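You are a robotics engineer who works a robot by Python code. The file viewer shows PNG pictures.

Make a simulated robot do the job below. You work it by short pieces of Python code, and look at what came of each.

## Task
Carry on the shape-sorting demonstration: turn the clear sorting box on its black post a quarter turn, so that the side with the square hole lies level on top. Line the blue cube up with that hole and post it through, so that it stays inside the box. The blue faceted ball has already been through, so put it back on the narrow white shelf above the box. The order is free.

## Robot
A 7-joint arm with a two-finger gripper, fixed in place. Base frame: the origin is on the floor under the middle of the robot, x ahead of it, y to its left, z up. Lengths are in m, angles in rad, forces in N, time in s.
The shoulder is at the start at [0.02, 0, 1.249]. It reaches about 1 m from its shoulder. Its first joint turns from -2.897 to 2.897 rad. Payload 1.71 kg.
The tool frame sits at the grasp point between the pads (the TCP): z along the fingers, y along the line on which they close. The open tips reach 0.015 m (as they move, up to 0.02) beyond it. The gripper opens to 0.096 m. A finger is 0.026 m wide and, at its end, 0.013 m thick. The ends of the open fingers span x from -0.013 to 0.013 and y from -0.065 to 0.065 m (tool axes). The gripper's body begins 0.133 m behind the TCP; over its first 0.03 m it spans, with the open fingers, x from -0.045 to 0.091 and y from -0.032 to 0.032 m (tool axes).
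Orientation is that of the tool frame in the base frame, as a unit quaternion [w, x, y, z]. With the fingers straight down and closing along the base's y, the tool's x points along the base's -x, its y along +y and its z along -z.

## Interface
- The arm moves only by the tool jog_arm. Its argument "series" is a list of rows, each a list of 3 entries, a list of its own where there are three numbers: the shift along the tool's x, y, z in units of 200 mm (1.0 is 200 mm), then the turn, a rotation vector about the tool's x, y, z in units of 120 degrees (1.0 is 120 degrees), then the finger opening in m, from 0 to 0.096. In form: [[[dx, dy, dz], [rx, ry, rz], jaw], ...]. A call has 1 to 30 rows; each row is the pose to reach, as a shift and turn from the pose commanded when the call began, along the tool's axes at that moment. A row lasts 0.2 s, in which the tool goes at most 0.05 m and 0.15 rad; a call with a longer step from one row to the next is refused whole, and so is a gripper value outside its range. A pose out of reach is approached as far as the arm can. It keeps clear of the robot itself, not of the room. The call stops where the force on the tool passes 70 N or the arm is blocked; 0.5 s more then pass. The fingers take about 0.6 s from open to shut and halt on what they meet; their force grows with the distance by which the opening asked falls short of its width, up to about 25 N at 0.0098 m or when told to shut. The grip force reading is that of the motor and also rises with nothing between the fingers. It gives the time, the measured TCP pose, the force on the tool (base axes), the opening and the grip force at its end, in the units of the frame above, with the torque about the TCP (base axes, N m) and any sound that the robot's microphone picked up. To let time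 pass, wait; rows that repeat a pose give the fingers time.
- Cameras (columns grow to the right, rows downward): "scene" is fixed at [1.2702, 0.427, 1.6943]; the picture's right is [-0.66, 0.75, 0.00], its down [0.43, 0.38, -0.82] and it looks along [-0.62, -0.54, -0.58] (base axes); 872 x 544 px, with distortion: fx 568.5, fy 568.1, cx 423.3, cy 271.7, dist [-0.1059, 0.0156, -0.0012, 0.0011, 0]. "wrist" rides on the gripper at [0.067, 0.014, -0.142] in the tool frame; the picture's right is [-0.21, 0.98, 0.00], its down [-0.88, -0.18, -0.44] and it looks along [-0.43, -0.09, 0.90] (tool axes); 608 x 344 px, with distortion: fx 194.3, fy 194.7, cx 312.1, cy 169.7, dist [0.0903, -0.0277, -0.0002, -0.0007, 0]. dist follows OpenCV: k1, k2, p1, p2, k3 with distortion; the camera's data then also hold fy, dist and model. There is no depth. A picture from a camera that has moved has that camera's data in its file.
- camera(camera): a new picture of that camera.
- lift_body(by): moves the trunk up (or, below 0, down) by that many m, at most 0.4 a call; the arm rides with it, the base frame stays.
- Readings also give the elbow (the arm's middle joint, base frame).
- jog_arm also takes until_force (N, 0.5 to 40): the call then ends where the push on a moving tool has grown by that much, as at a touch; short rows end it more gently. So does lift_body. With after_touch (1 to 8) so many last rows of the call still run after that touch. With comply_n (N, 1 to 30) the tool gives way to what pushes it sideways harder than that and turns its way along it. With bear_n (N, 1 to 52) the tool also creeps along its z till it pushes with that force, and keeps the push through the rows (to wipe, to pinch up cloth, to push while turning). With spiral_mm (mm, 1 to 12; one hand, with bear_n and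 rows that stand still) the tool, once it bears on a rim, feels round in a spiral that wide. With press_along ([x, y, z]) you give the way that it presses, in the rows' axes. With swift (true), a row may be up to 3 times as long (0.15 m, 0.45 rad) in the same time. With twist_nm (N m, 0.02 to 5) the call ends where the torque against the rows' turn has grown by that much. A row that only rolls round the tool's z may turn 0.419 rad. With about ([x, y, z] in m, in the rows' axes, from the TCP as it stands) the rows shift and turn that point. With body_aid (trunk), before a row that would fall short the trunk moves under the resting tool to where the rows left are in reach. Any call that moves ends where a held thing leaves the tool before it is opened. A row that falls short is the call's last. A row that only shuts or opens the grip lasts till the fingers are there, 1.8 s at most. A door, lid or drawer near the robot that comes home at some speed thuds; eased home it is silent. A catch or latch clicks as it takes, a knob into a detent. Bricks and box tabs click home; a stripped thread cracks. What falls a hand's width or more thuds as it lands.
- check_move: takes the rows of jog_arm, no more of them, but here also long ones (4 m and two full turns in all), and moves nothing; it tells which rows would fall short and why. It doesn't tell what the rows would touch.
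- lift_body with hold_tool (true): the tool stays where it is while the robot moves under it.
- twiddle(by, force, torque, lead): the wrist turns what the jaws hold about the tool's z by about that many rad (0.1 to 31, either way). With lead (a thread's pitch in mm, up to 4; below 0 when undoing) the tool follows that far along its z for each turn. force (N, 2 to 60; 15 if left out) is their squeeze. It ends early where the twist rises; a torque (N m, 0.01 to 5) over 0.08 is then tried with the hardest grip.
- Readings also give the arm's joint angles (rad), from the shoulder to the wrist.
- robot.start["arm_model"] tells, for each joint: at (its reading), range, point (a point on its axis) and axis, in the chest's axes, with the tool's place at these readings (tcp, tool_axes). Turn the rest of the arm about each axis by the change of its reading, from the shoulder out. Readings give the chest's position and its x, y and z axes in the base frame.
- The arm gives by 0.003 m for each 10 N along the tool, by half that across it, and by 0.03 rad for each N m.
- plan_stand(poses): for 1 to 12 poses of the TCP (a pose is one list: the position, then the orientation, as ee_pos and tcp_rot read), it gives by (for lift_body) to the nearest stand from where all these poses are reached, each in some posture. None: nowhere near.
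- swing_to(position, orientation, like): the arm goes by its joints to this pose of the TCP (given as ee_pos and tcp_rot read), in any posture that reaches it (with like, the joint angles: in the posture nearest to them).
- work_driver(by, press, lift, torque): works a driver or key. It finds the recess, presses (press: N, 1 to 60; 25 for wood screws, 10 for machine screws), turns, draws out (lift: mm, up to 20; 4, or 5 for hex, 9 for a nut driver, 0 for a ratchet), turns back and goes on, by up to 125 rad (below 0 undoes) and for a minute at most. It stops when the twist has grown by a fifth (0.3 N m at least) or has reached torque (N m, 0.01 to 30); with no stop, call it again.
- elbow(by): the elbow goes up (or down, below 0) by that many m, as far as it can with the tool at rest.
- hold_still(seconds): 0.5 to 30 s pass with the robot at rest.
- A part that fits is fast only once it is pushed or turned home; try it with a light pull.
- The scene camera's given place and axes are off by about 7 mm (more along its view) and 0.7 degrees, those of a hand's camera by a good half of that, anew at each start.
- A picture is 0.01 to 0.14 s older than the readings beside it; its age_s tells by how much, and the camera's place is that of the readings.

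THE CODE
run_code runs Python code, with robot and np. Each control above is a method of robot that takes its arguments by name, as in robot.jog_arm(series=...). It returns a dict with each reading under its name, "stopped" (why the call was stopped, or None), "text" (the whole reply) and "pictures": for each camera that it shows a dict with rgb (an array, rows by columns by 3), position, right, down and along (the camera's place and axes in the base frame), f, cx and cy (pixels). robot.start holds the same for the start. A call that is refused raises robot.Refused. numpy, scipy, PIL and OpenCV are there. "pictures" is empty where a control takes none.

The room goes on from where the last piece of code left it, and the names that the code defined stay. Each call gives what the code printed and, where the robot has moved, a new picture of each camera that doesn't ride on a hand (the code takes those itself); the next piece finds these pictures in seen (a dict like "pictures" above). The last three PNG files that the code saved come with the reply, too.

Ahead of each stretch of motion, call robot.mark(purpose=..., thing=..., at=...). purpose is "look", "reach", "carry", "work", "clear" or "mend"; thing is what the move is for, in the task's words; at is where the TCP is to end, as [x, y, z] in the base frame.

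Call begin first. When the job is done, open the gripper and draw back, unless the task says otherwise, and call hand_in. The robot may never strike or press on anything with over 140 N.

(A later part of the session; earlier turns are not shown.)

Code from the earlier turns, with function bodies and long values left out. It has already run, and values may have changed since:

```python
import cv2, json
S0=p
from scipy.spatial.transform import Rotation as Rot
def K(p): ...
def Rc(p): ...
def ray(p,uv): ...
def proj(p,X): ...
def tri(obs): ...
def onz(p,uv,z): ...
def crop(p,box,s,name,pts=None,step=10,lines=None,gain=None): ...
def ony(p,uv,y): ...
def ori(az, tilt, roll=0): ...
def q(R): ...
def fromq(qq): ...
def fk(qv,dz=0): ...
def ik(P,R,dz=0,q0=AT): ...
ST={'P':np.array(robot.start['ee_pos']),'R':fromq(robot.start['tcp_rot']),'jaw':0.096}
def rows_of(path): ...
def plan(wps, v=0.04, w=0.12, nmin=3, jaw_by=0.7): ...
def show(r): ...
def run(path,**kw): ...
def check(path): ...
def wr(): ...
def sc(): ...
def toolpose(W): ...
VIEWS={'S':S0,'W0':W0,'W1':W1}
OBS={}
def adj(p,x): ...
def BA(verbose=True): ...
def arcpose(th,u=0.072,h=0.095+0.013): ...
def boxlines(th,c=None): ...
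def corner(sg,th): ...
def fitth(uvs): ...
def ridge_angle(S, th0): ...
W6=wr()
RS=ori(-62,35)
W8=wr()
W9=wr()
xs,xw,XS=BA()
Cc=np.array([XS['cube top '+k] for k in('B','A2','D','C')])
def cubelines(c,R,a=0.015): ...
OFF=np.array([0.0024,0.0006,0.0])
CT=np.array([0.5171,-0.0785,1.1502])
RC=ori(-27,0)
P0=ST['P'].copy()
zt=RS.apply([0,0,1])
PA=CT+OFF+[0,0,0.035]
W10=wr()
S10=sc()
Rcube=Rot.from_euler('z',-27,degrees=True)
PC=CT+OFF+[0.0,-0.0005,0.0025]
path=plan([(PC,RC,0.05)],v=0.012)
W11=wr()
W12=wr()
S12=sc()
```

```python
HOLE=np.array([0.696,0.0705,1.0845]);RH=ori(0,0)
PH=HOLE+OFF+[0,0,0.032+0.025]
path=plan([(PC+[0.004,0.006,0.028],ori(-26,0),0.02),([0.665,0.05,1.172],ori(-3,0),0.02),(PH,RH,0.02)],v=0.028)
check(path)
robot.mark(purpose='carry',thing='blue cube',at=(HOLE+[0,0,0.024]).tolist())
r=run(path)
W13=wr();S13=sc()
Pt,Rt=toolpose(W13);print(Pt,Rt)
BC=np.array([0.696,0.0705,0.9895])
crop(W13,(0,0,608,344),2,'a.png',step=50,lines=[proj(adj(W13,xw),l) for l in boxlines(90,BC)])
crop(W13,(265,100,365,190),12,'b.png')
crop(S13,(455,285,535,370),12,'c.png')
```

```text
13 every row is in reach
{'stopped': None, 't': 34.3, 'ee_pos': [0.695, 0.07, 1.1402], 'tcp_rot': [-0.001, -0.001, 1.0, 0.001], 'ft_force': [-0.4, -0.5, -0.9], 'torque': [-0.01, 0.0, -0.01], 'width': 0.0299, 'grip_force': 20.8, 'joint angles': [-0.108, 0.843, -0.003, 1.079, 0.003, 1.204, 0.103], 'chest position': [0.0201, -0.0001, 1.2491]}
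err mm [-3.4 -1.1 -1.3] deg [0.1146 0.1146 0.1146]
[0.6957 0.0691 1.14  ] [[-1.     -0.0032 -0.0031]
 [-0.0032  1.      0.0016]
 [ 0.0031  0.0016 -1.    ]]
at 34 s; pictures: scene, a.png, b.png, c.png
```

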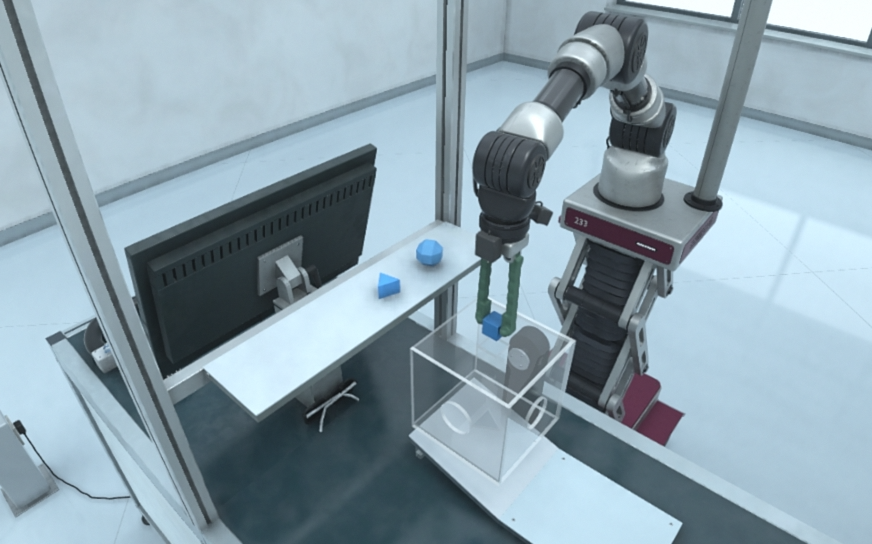

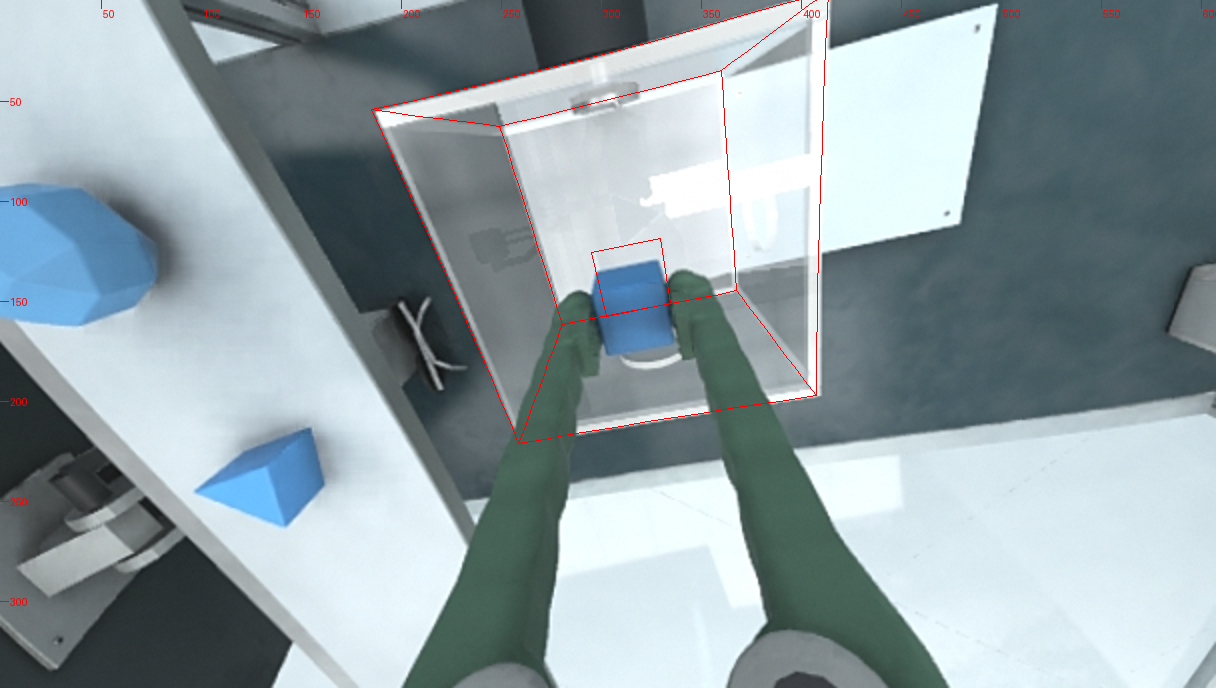

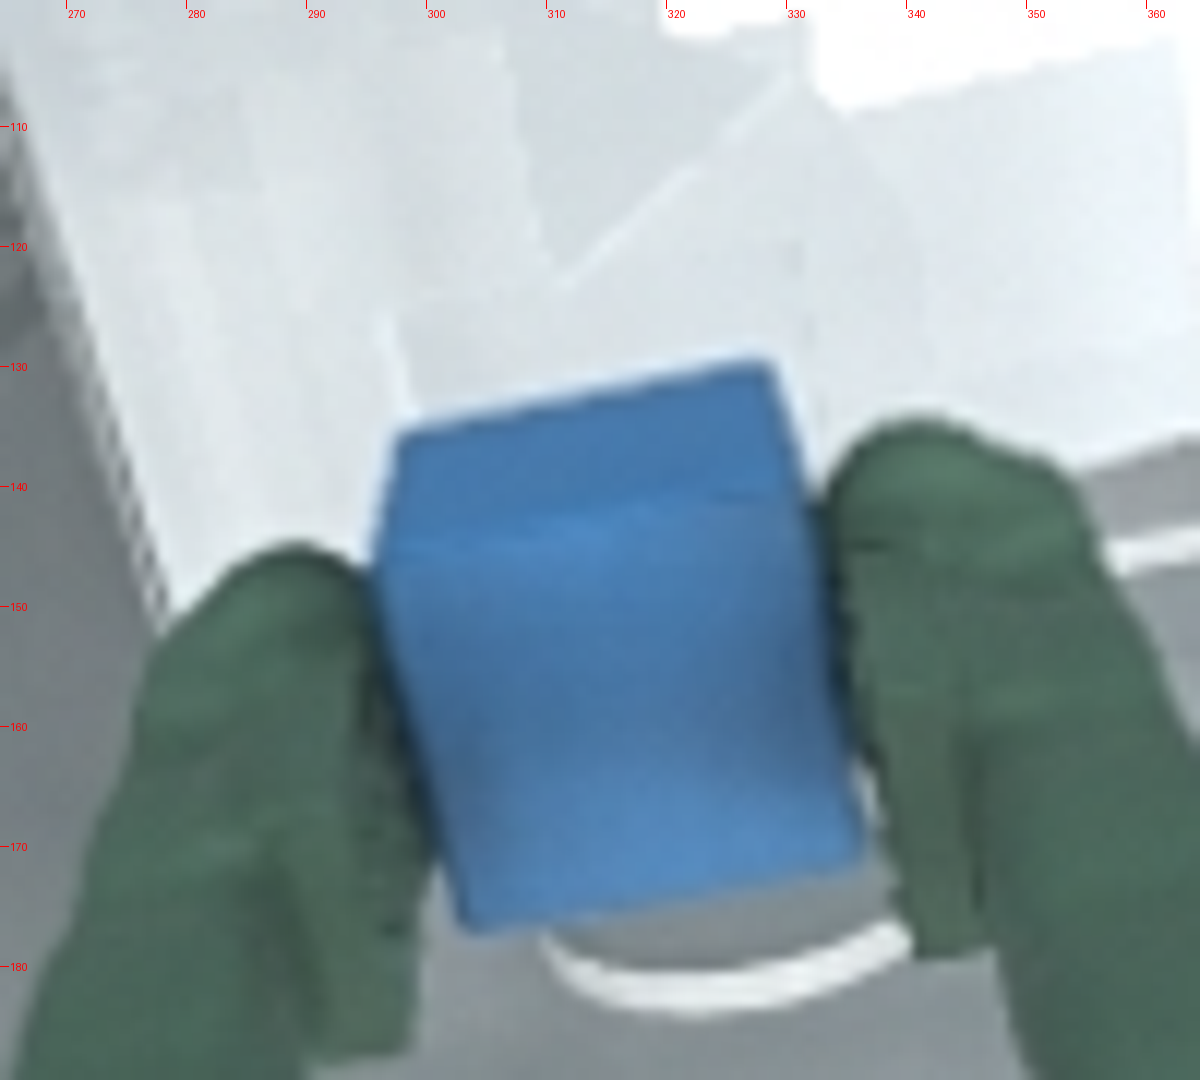

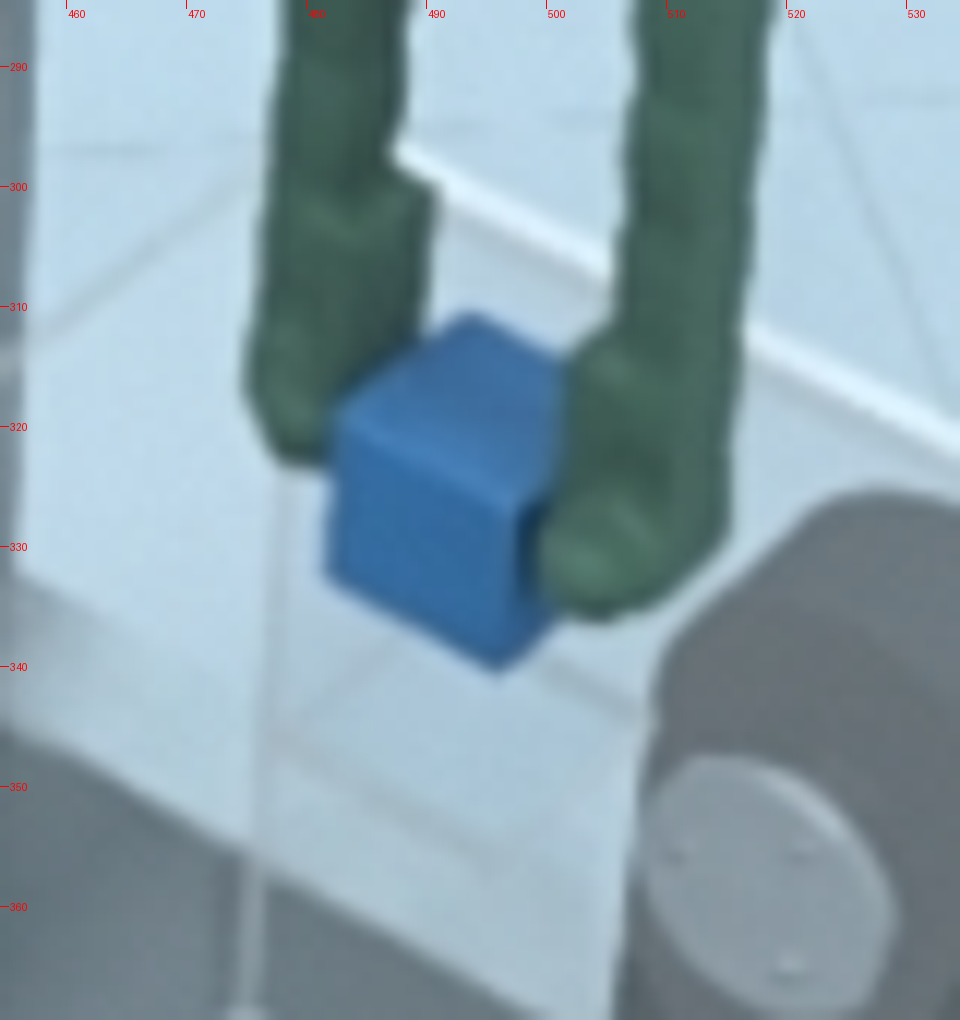

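```python
Wl=[wr() for _ in range(5)]
Wm=dict(Wl[0]);Wm['rgb']=np.mean([w['rgb'] for w in Wl],0)
for k in('position','right','down','along'):Wm[k]=np.mean([w[k] for w in Wl],0)
Pt,Rt=toolpose(Wm);print(Pt,[toolpose(w)[0] for w in Wl])
cw=adj(Wm,xw);cs=adj(S13,xs)
cc=Pt+Rt@[0,0,0.0168]
foot=np.array([[cc[0]+a*0.015,cc[1]+b*0.015,HOLE[2]] for a,b in[(-1,-1),(1,-1),(1,1),(-1,1),(-1,-1)]])
crop(Wm,(280,105,350,150),16,'a.png',gain=(205,245),lines=[proj(cw,foot)],step=5)
crop(Wm,(265,100,365,190),12,'b.png',gain=(0,255),lines=[proj(cw,l) for l in cubelines(cc,Rot.from_matrix(Rt))])
crop(S13,(465,300,520,365),16,'c.png',gain=(130,225),lines=[proj(cs,foot)]+[proj(cs,l) for l in cubelines(cc,Rot.from_matrix(Rt))],step=5)
print(onz(cw,(295.7,125.3),HOLE[2]),onz(cw,(331.3,118.7),HOLE[2]))
```

```text
[0.6957 0.0691 1.14  ] [array([0.6957, 0.0691, 1.14  ]), array([0.6957, 0.0691, 1.14  ]), array([0.6957, 0.0691, 1.14  ]), array([0.6957, 0.0691, 1.14  ]), array([0.6957, 0.0691, 1.14  ])]
[0.6775 0.0533 1.0845] [0.6784 0.0902 1.0845]
at 34 s; pictures: a.png, b.png, c.png
```

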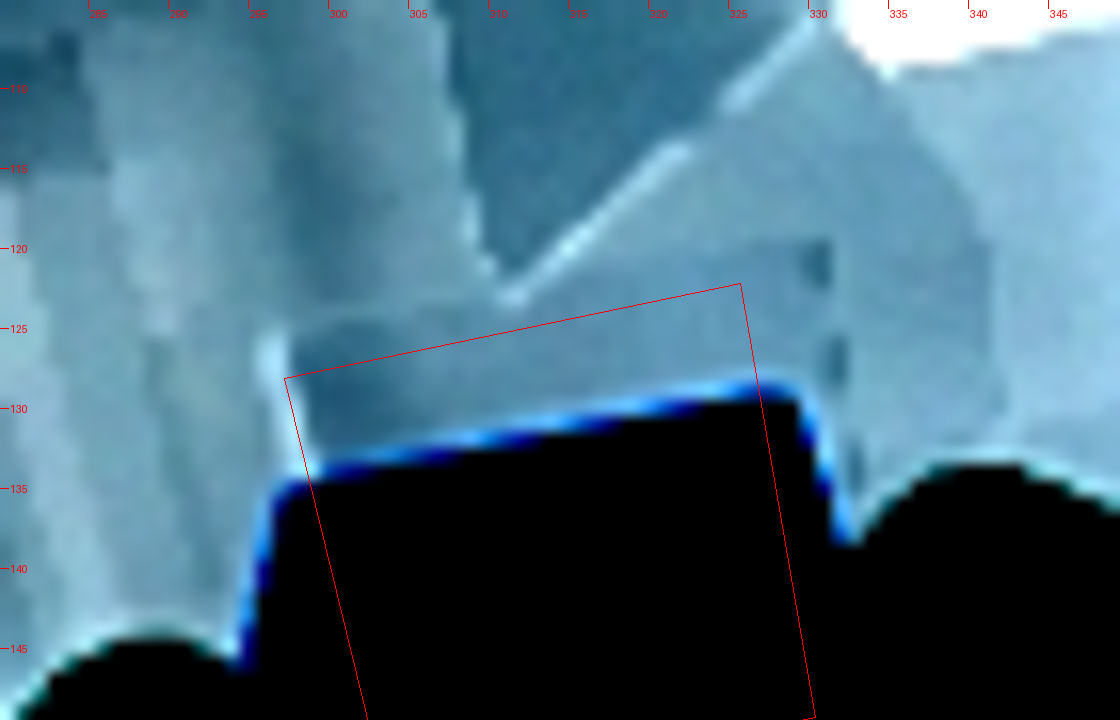

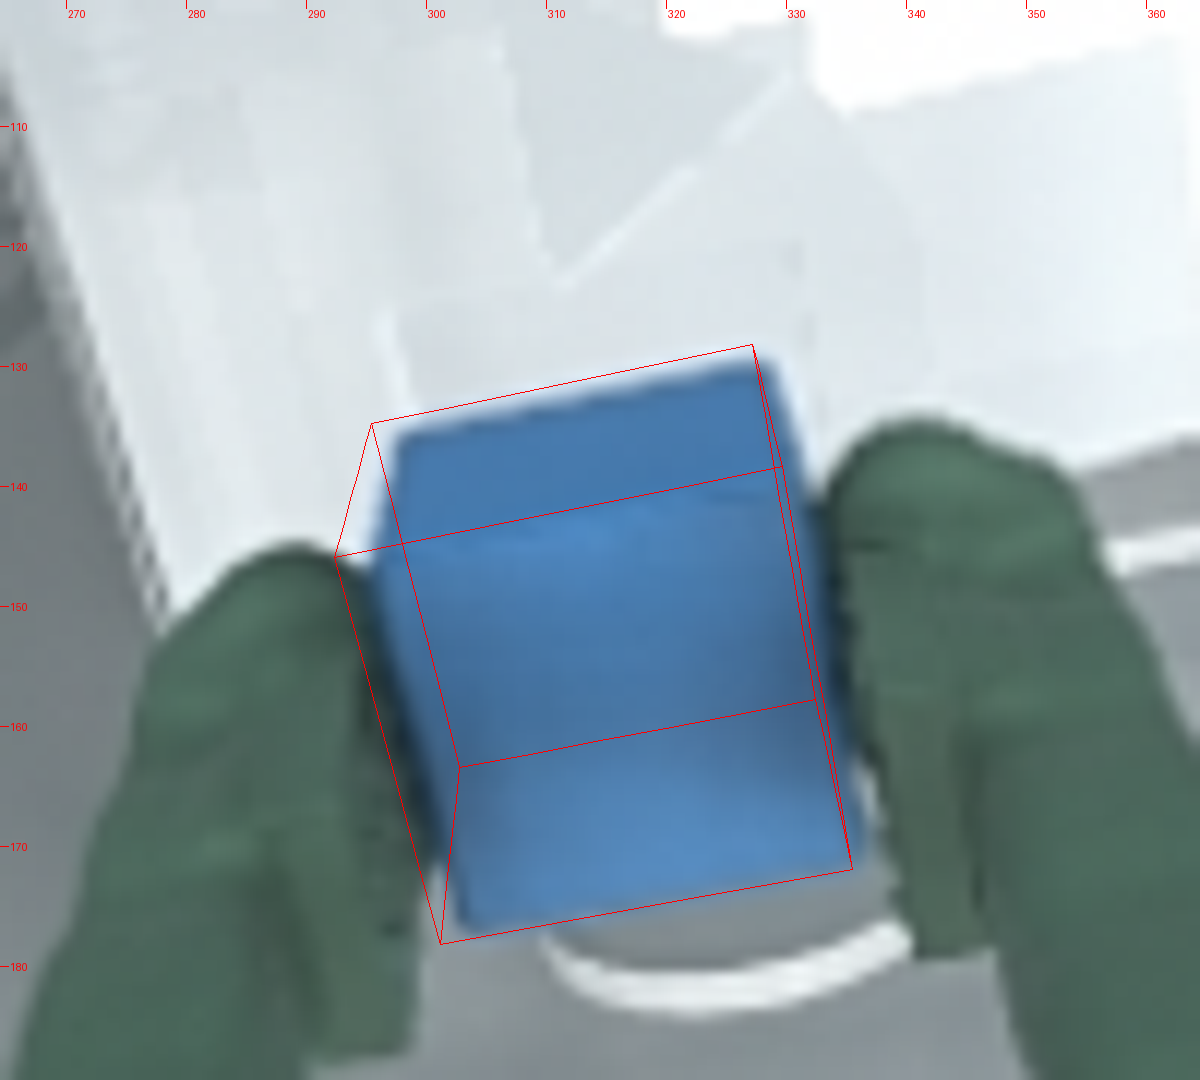

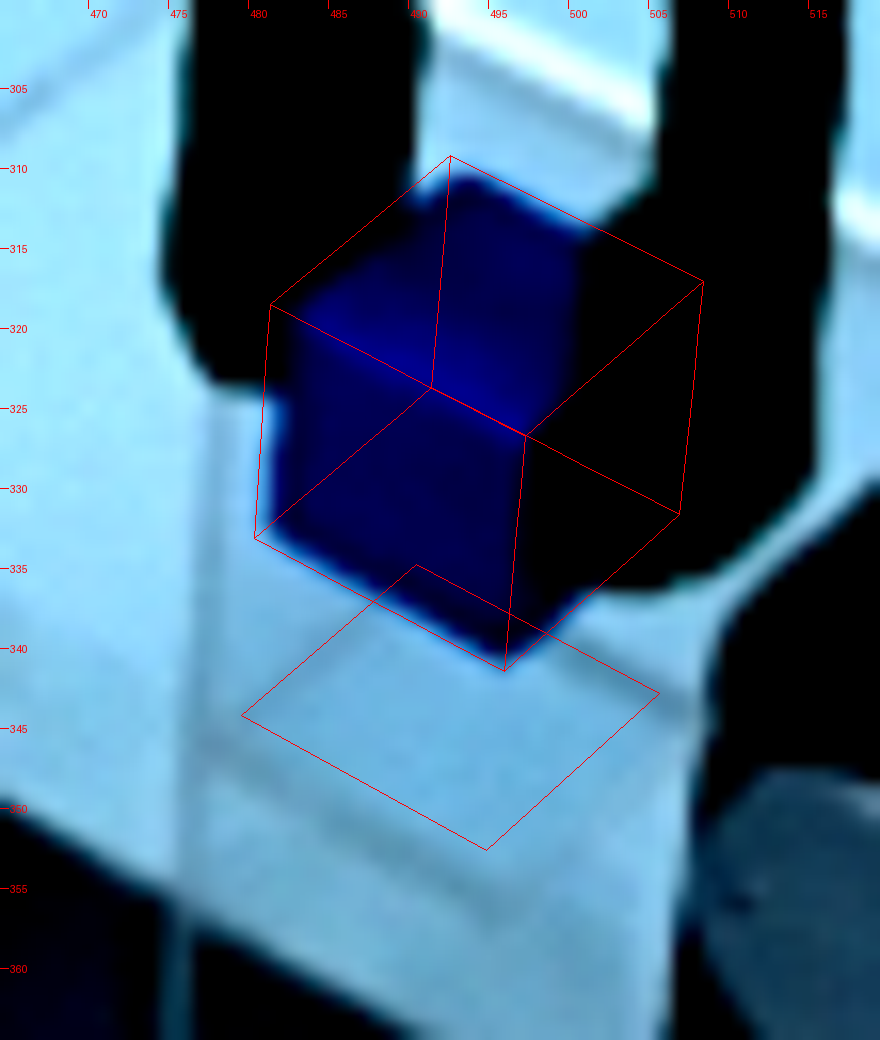

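```python
P0=ST['P'].copy();PI=np.array([P0[0]+0.0003,P0[1]+0.001,1.1095])
path=[(np.array([PI[0],PI[1],z]),RH,0.02) for z in (1.1365,1.1315,1.1265,1.122,1.1185,1.1155,1.1125,1.1095)]
robot.mark(purpose='carry',thing='blue cube',at=(PI-OFF).tolist())
r=run(path,until_force=3)
W14=wr();S14=sc()
crop(W14,(265,100,365,190),12,'a.png',gain=(150,250))
crop(S14,(455,295,535,380),12,'c.png')
```

```text
{'stopped': None, 't': 36.3, 'ee_pos': [0.6961, 0.0718, 1.1091], 'tcp_rot': [-0.001, -0.002, 1.0, 0.001], 'ft_force': [0.9, 0.0, -0.7], 'torque': [0.03, 0.02, 0.02], 'width': 0.0299, 'grip_force': 20.7, 'joint angles': [-0.11, 0.873, -0.003, 1.117, 0.003, 1.136, 0.103], 'chest position': [0.0201, 0.0, 1.2491]}
err mm [-2.6 -0.3 -0.4] deg [0.1146 0.1146 0.2292]
at 36 s; pictures: scene, a.png, c.png
```

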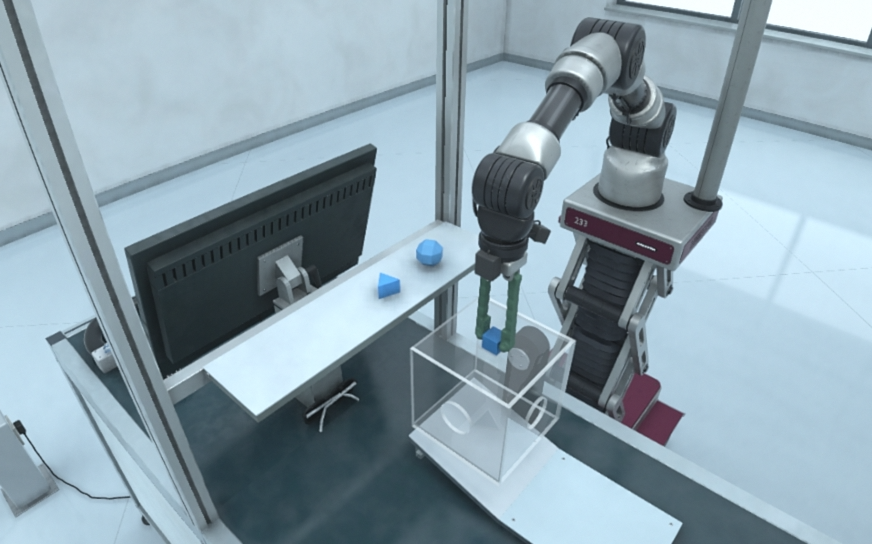

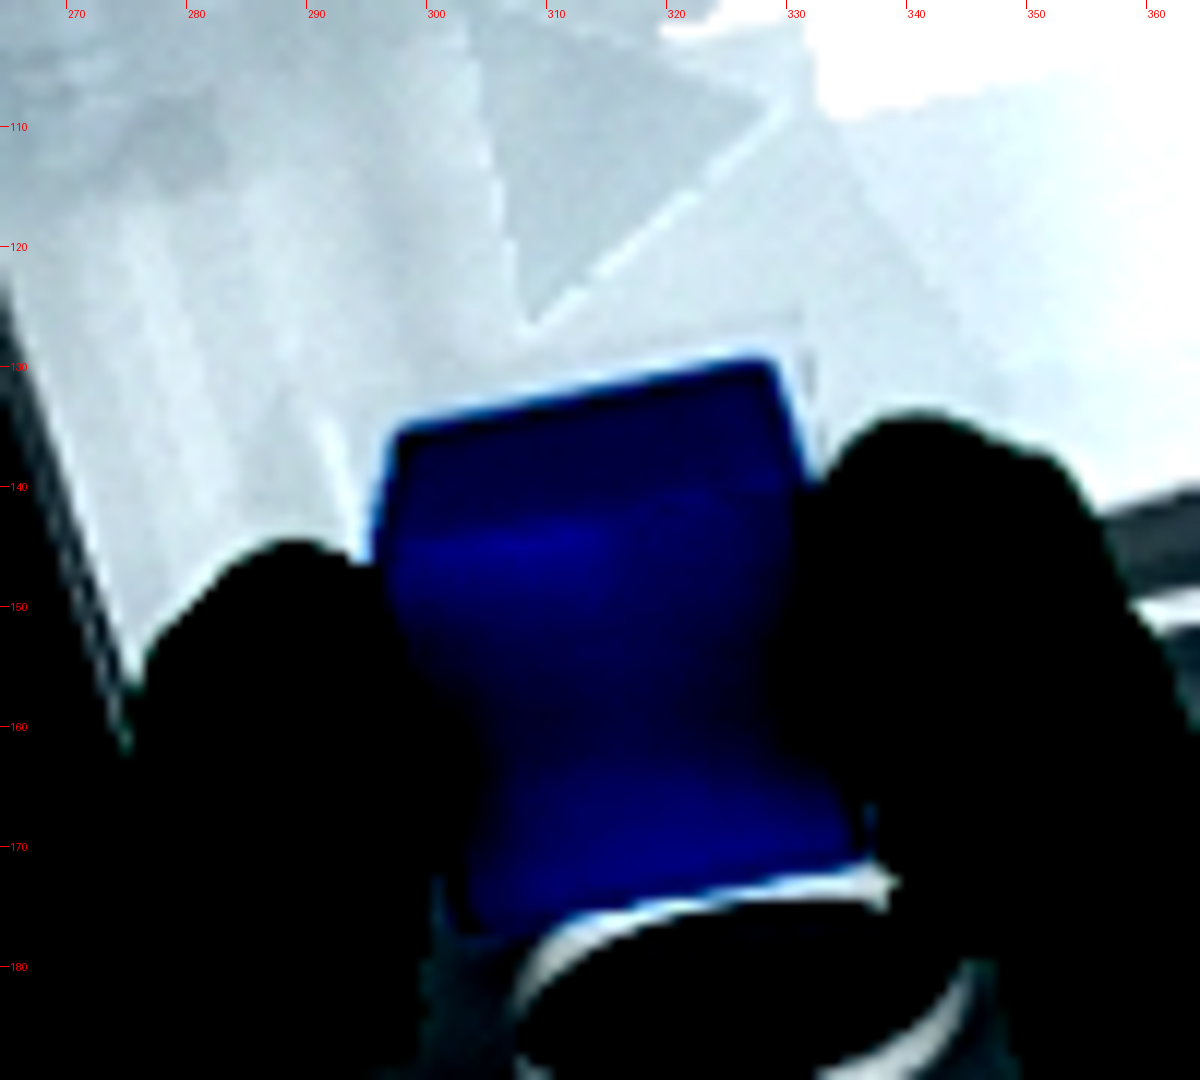

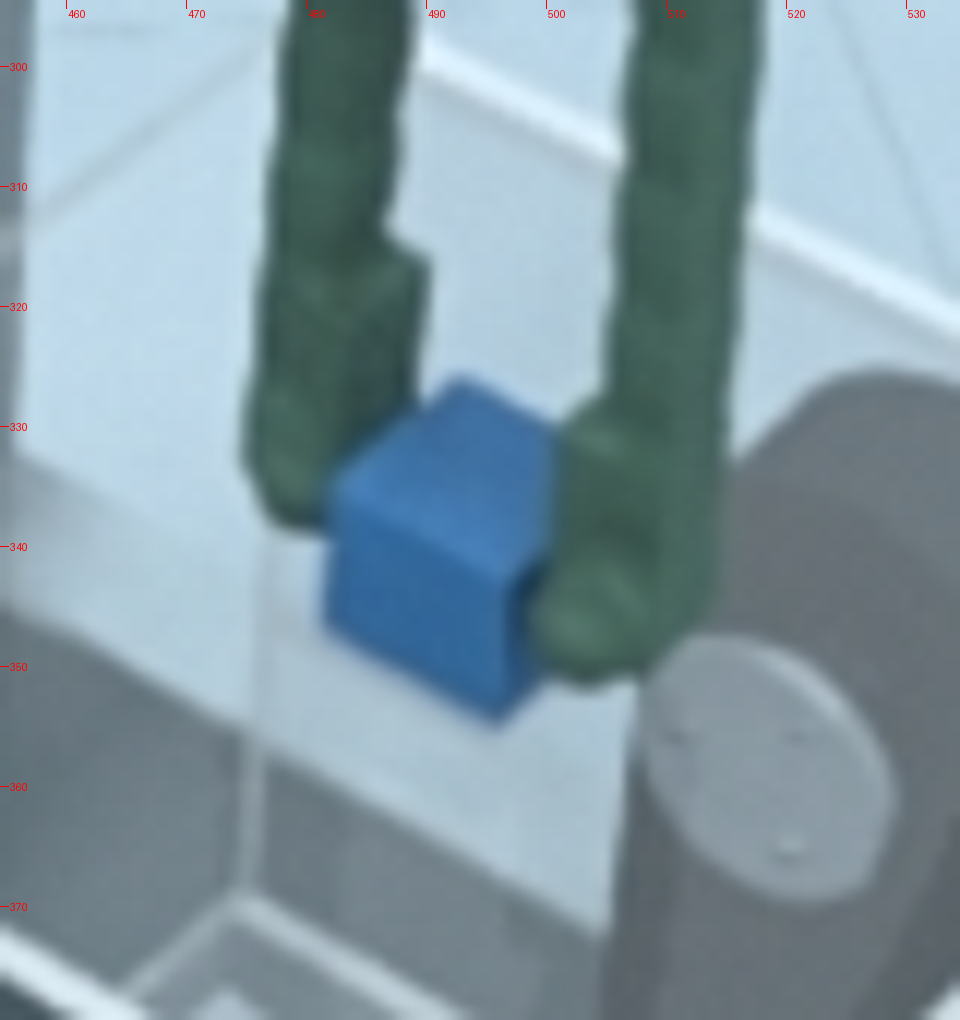

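```python
robot.mark(purpose='clear',thing='blue cube',at=(PI-OFF).tolist())
r=run([(PI,RH,0.05)])
W15=wr();S15=sc()
crop(W15,(150,0,450,240),4,'a.png',step=20)
crop(S15,(400,285,590,495),6,'c.png')
print(ridge_angle(S15,90),ridge_angle(S0,90))
```

```text
{'stopped': None, 't': 36.8, 'ee_pos': [0.6964, 0.0713, 1.1091], 'tcp_rot': [-0.002, -0.002, 1.0, 0.001], 'ft_force': [-0.4, -0.5, 0.2], 'torque': [0.02, 0.01, 0.0], 'width': 0.0496, 'grip_force': 0.1, 'joint angles': [-0.108, 0.874, -0.003, 1.114, 0.003, 1.14, 0.103], 'chest position': [0.02, -0.0001, 1.2491]}
['mean force: [-0.06, -0.14, -0.01]', 'heard: thud']
err mm [-2.3 -0.8 -0.4] deg [0.1146 0.2292 0.2292]
(np.float64(90.61800535021938), np.float64(0.00019750978750047313)) (np.float64(90.55025494093232), np.float64(0.000321699234061795))
at 37 s; pictures: scene, a.png, c.png
```

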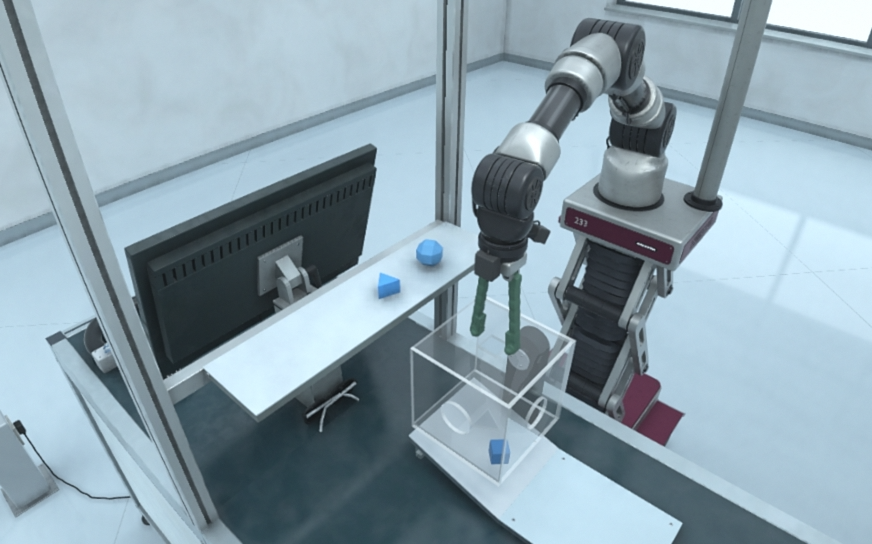

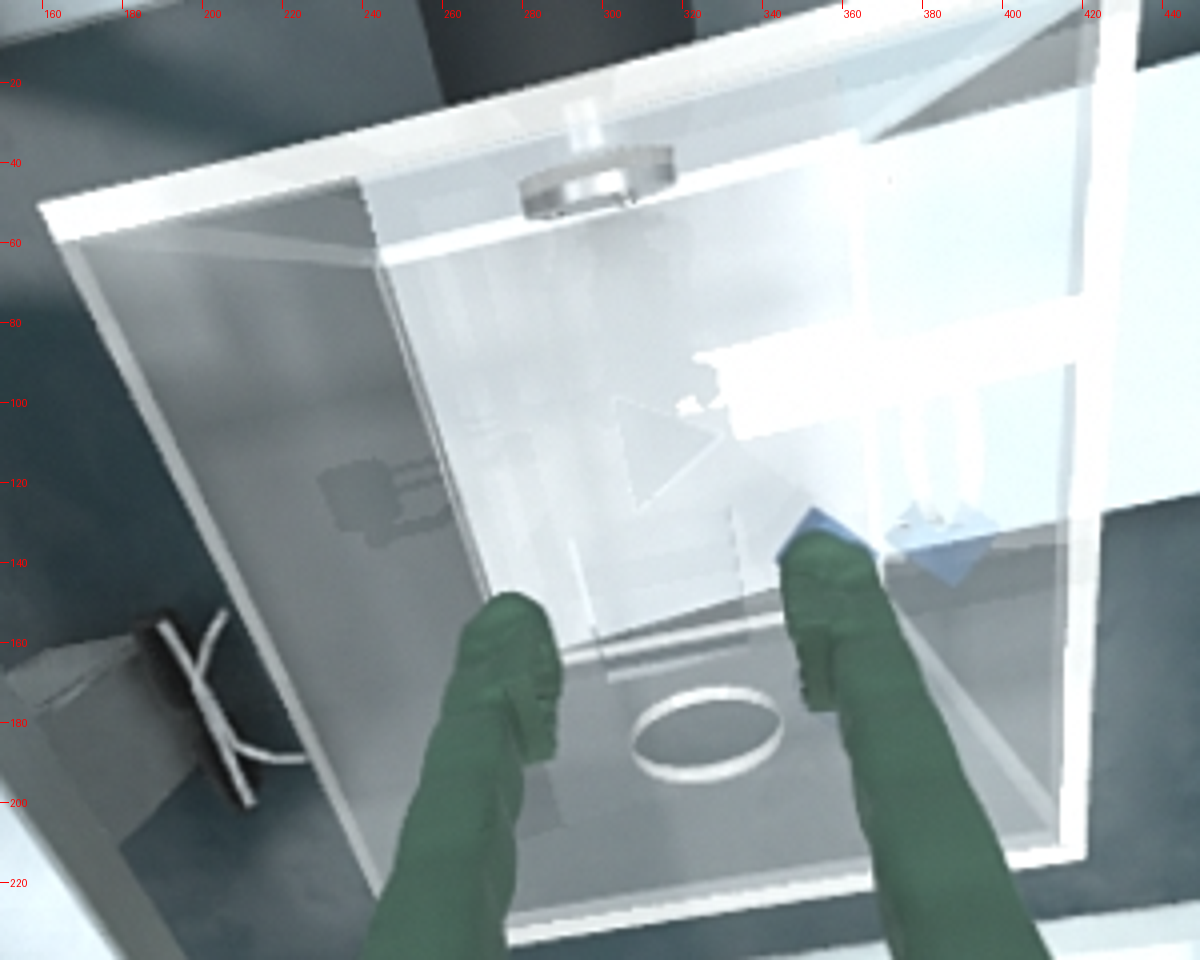

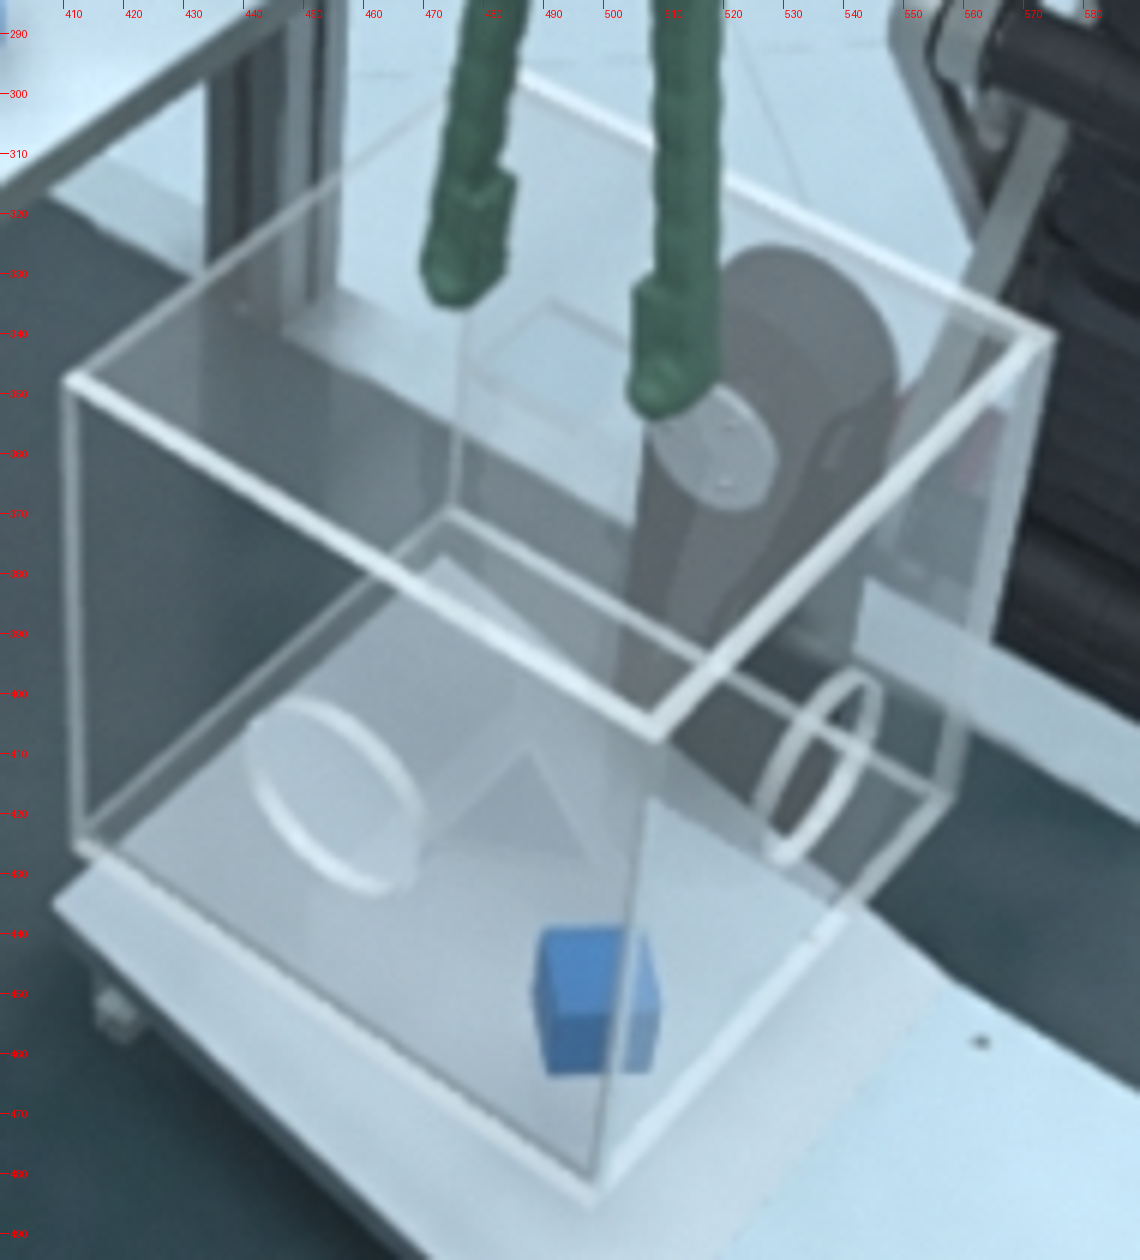

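```python
PE=np.array([0.60,0.085,1.27])
path=plan([(PI+[-0.008,0,0.06],RH,0.07),(PE,RH,0.096)],v=0.035)
robot.mark(purpose='clear',thing='clear sorting box',at=PE.tolist())
r=run(path)
W16=wr();S16=sc()
def blobs(p):
    a=p['rgb'].astype(int);m=((a[...,2]-a[...,0])>55).astype(np.uint8)
    n,l,st,ce=cv2.connectedComponentsWithStats(m);return [(np.round(ce[i],1).tolist(),int(st[i,4])) for i in range(1,n) if st[i,4]>25]
print(blobs(S0),blobs(S10),blobs(S15),blobs(S16),blobs(W16),sep='\n')
Xc=onz(adj(S16,xs),(499,451.3),0.9145);print(Xc,ridge_angle(S16,90))
crop(W16,(150,60,450,300),4,'a.png',step=20,pts=proj(adj(W16,xw),[Xc]))
crop(S16,(350,200,620,500),4,'c.png',step=20)
```

```text
{'stopped': None, 't': 39.3, 'ee_pos': [0.5995, 0.0856, 1.2696], 'tcp_rot': [0.0, -0.002, 1.0, -0.001], 'ft_force': [-0.1, -0.7, 0.8], 'torque': [0.0, -0.02, -0.05], 'width': 0.0939, 'grip_force': 0.0, 'joint angles': [-0.155, 0.492, -0.002, 1.342, -0.003, 1.295, 0.152], 'chest position': [0.0201, 0.0, 1.2491]}
err mm [-0.5  0.6 -0.4] deg [-0.1146  0.      0.2292]
[([486.3, 239.0], 456), ([387.2, 285.3], 506), ([512.1, 445.6], 118), ([554.1, 479.3], 728)]
[([485.4, 239.6], 397), ([429.1, 251.5], 630), ([387.2, 285.3], 513)]
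[([429.0, 251.4], 622), ([387.4, 285.0], 515), ([498.4, 450.6], 423)]
[([429.1, 251.5], 631), ([387.3, 285.2], 511), ([498.7, 449.6], 411)]
[([342.5, 153.4], 133), ([182.0, 168.9], 1009), ([217.1, 222.8], 432)]
[0.7474 0.1338 0.9145] (np.float64(90.63905941718805), np.float64(0.00021072562504779012))
at 39 s; pictures: scene, a.png, c.png
```

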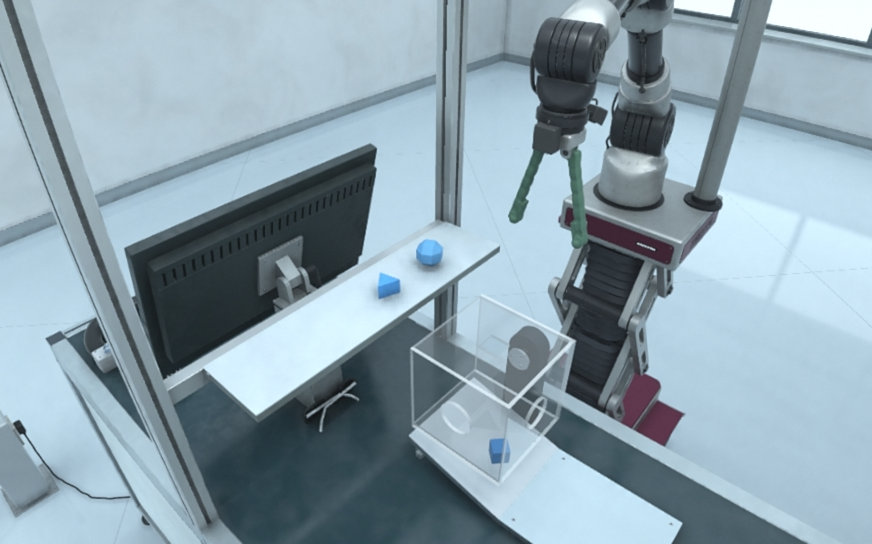

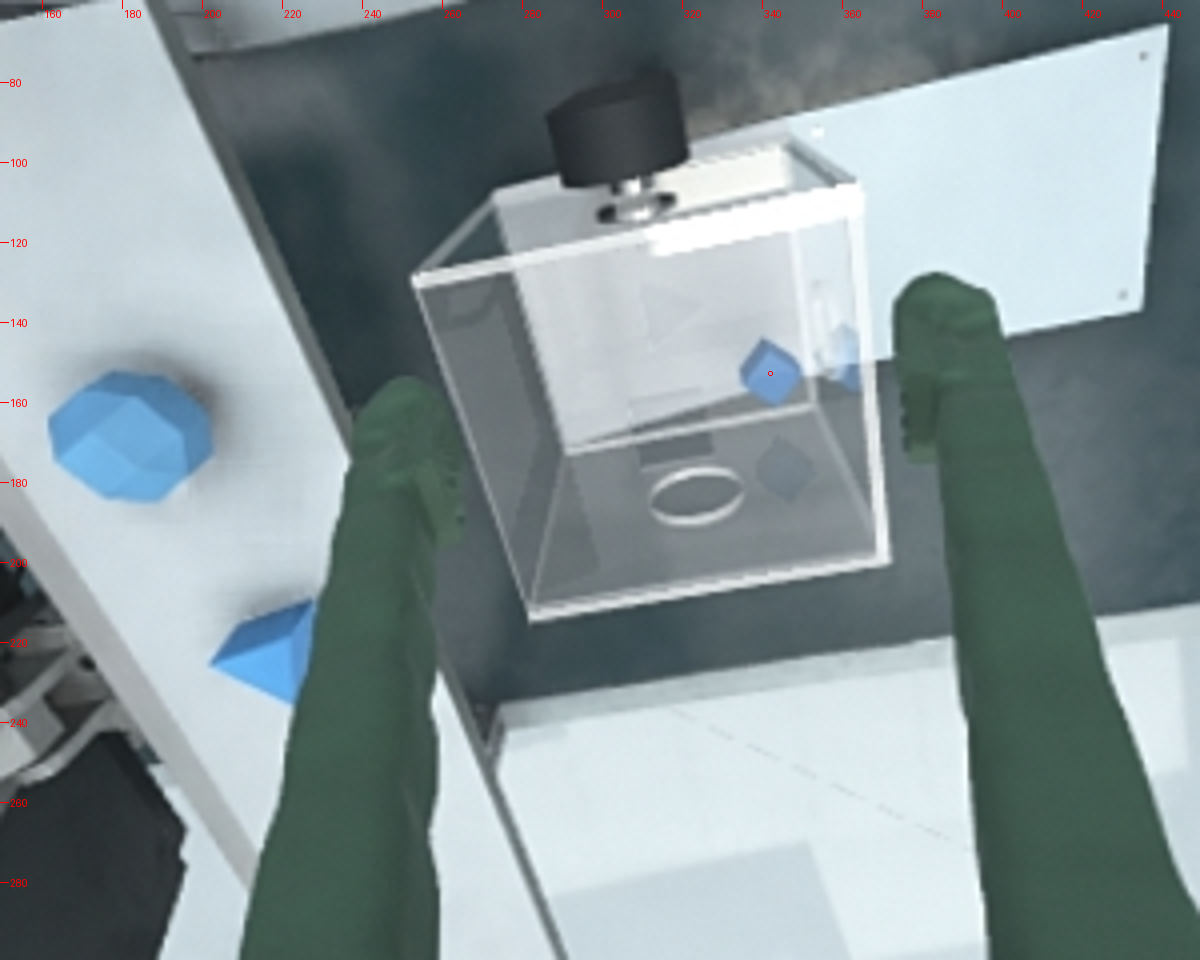

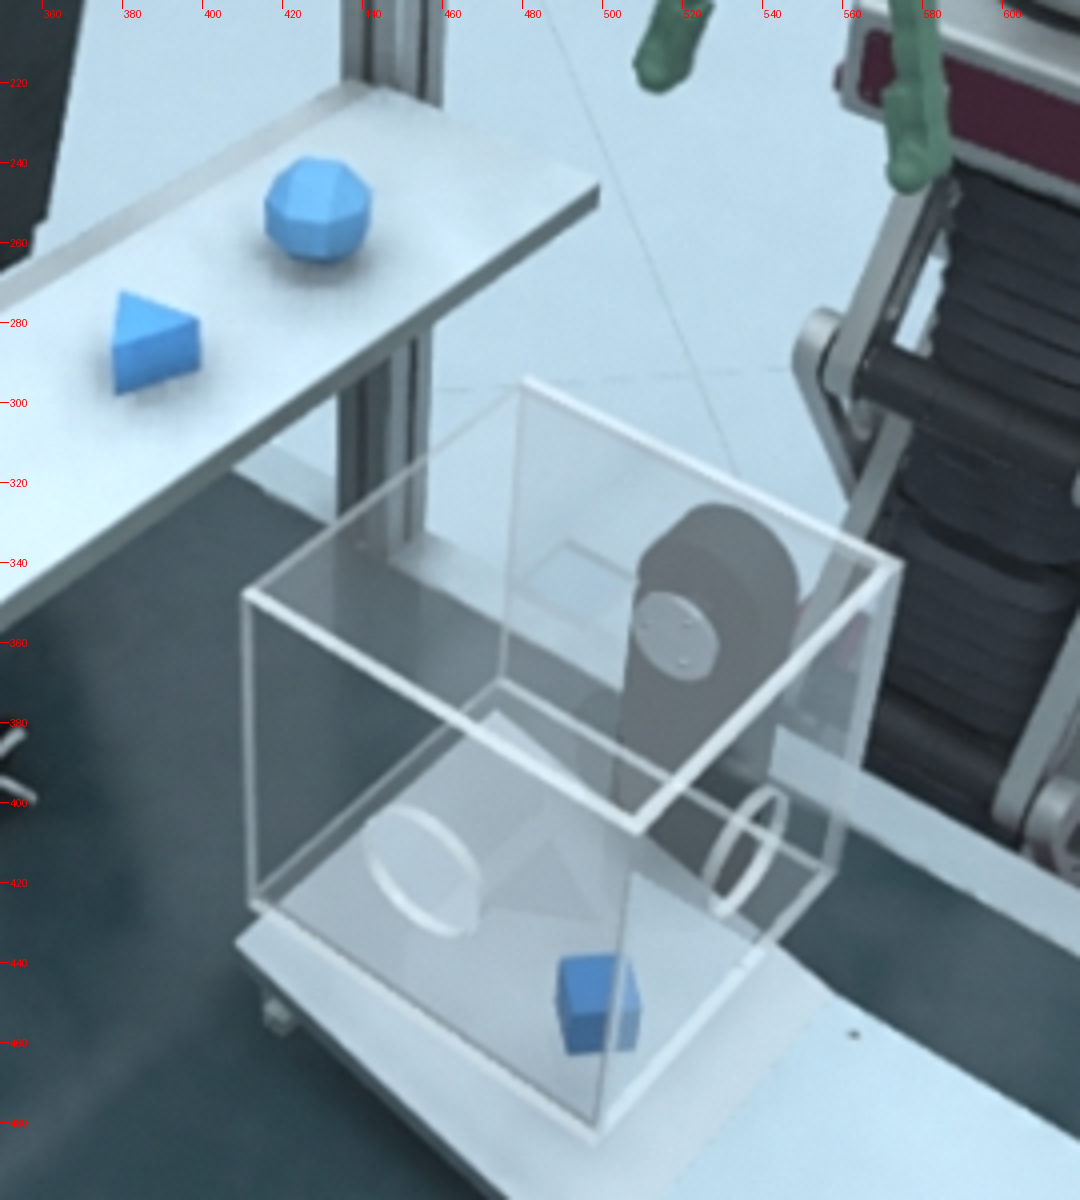

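Request:
hand_in()

```text
Handed in.
```

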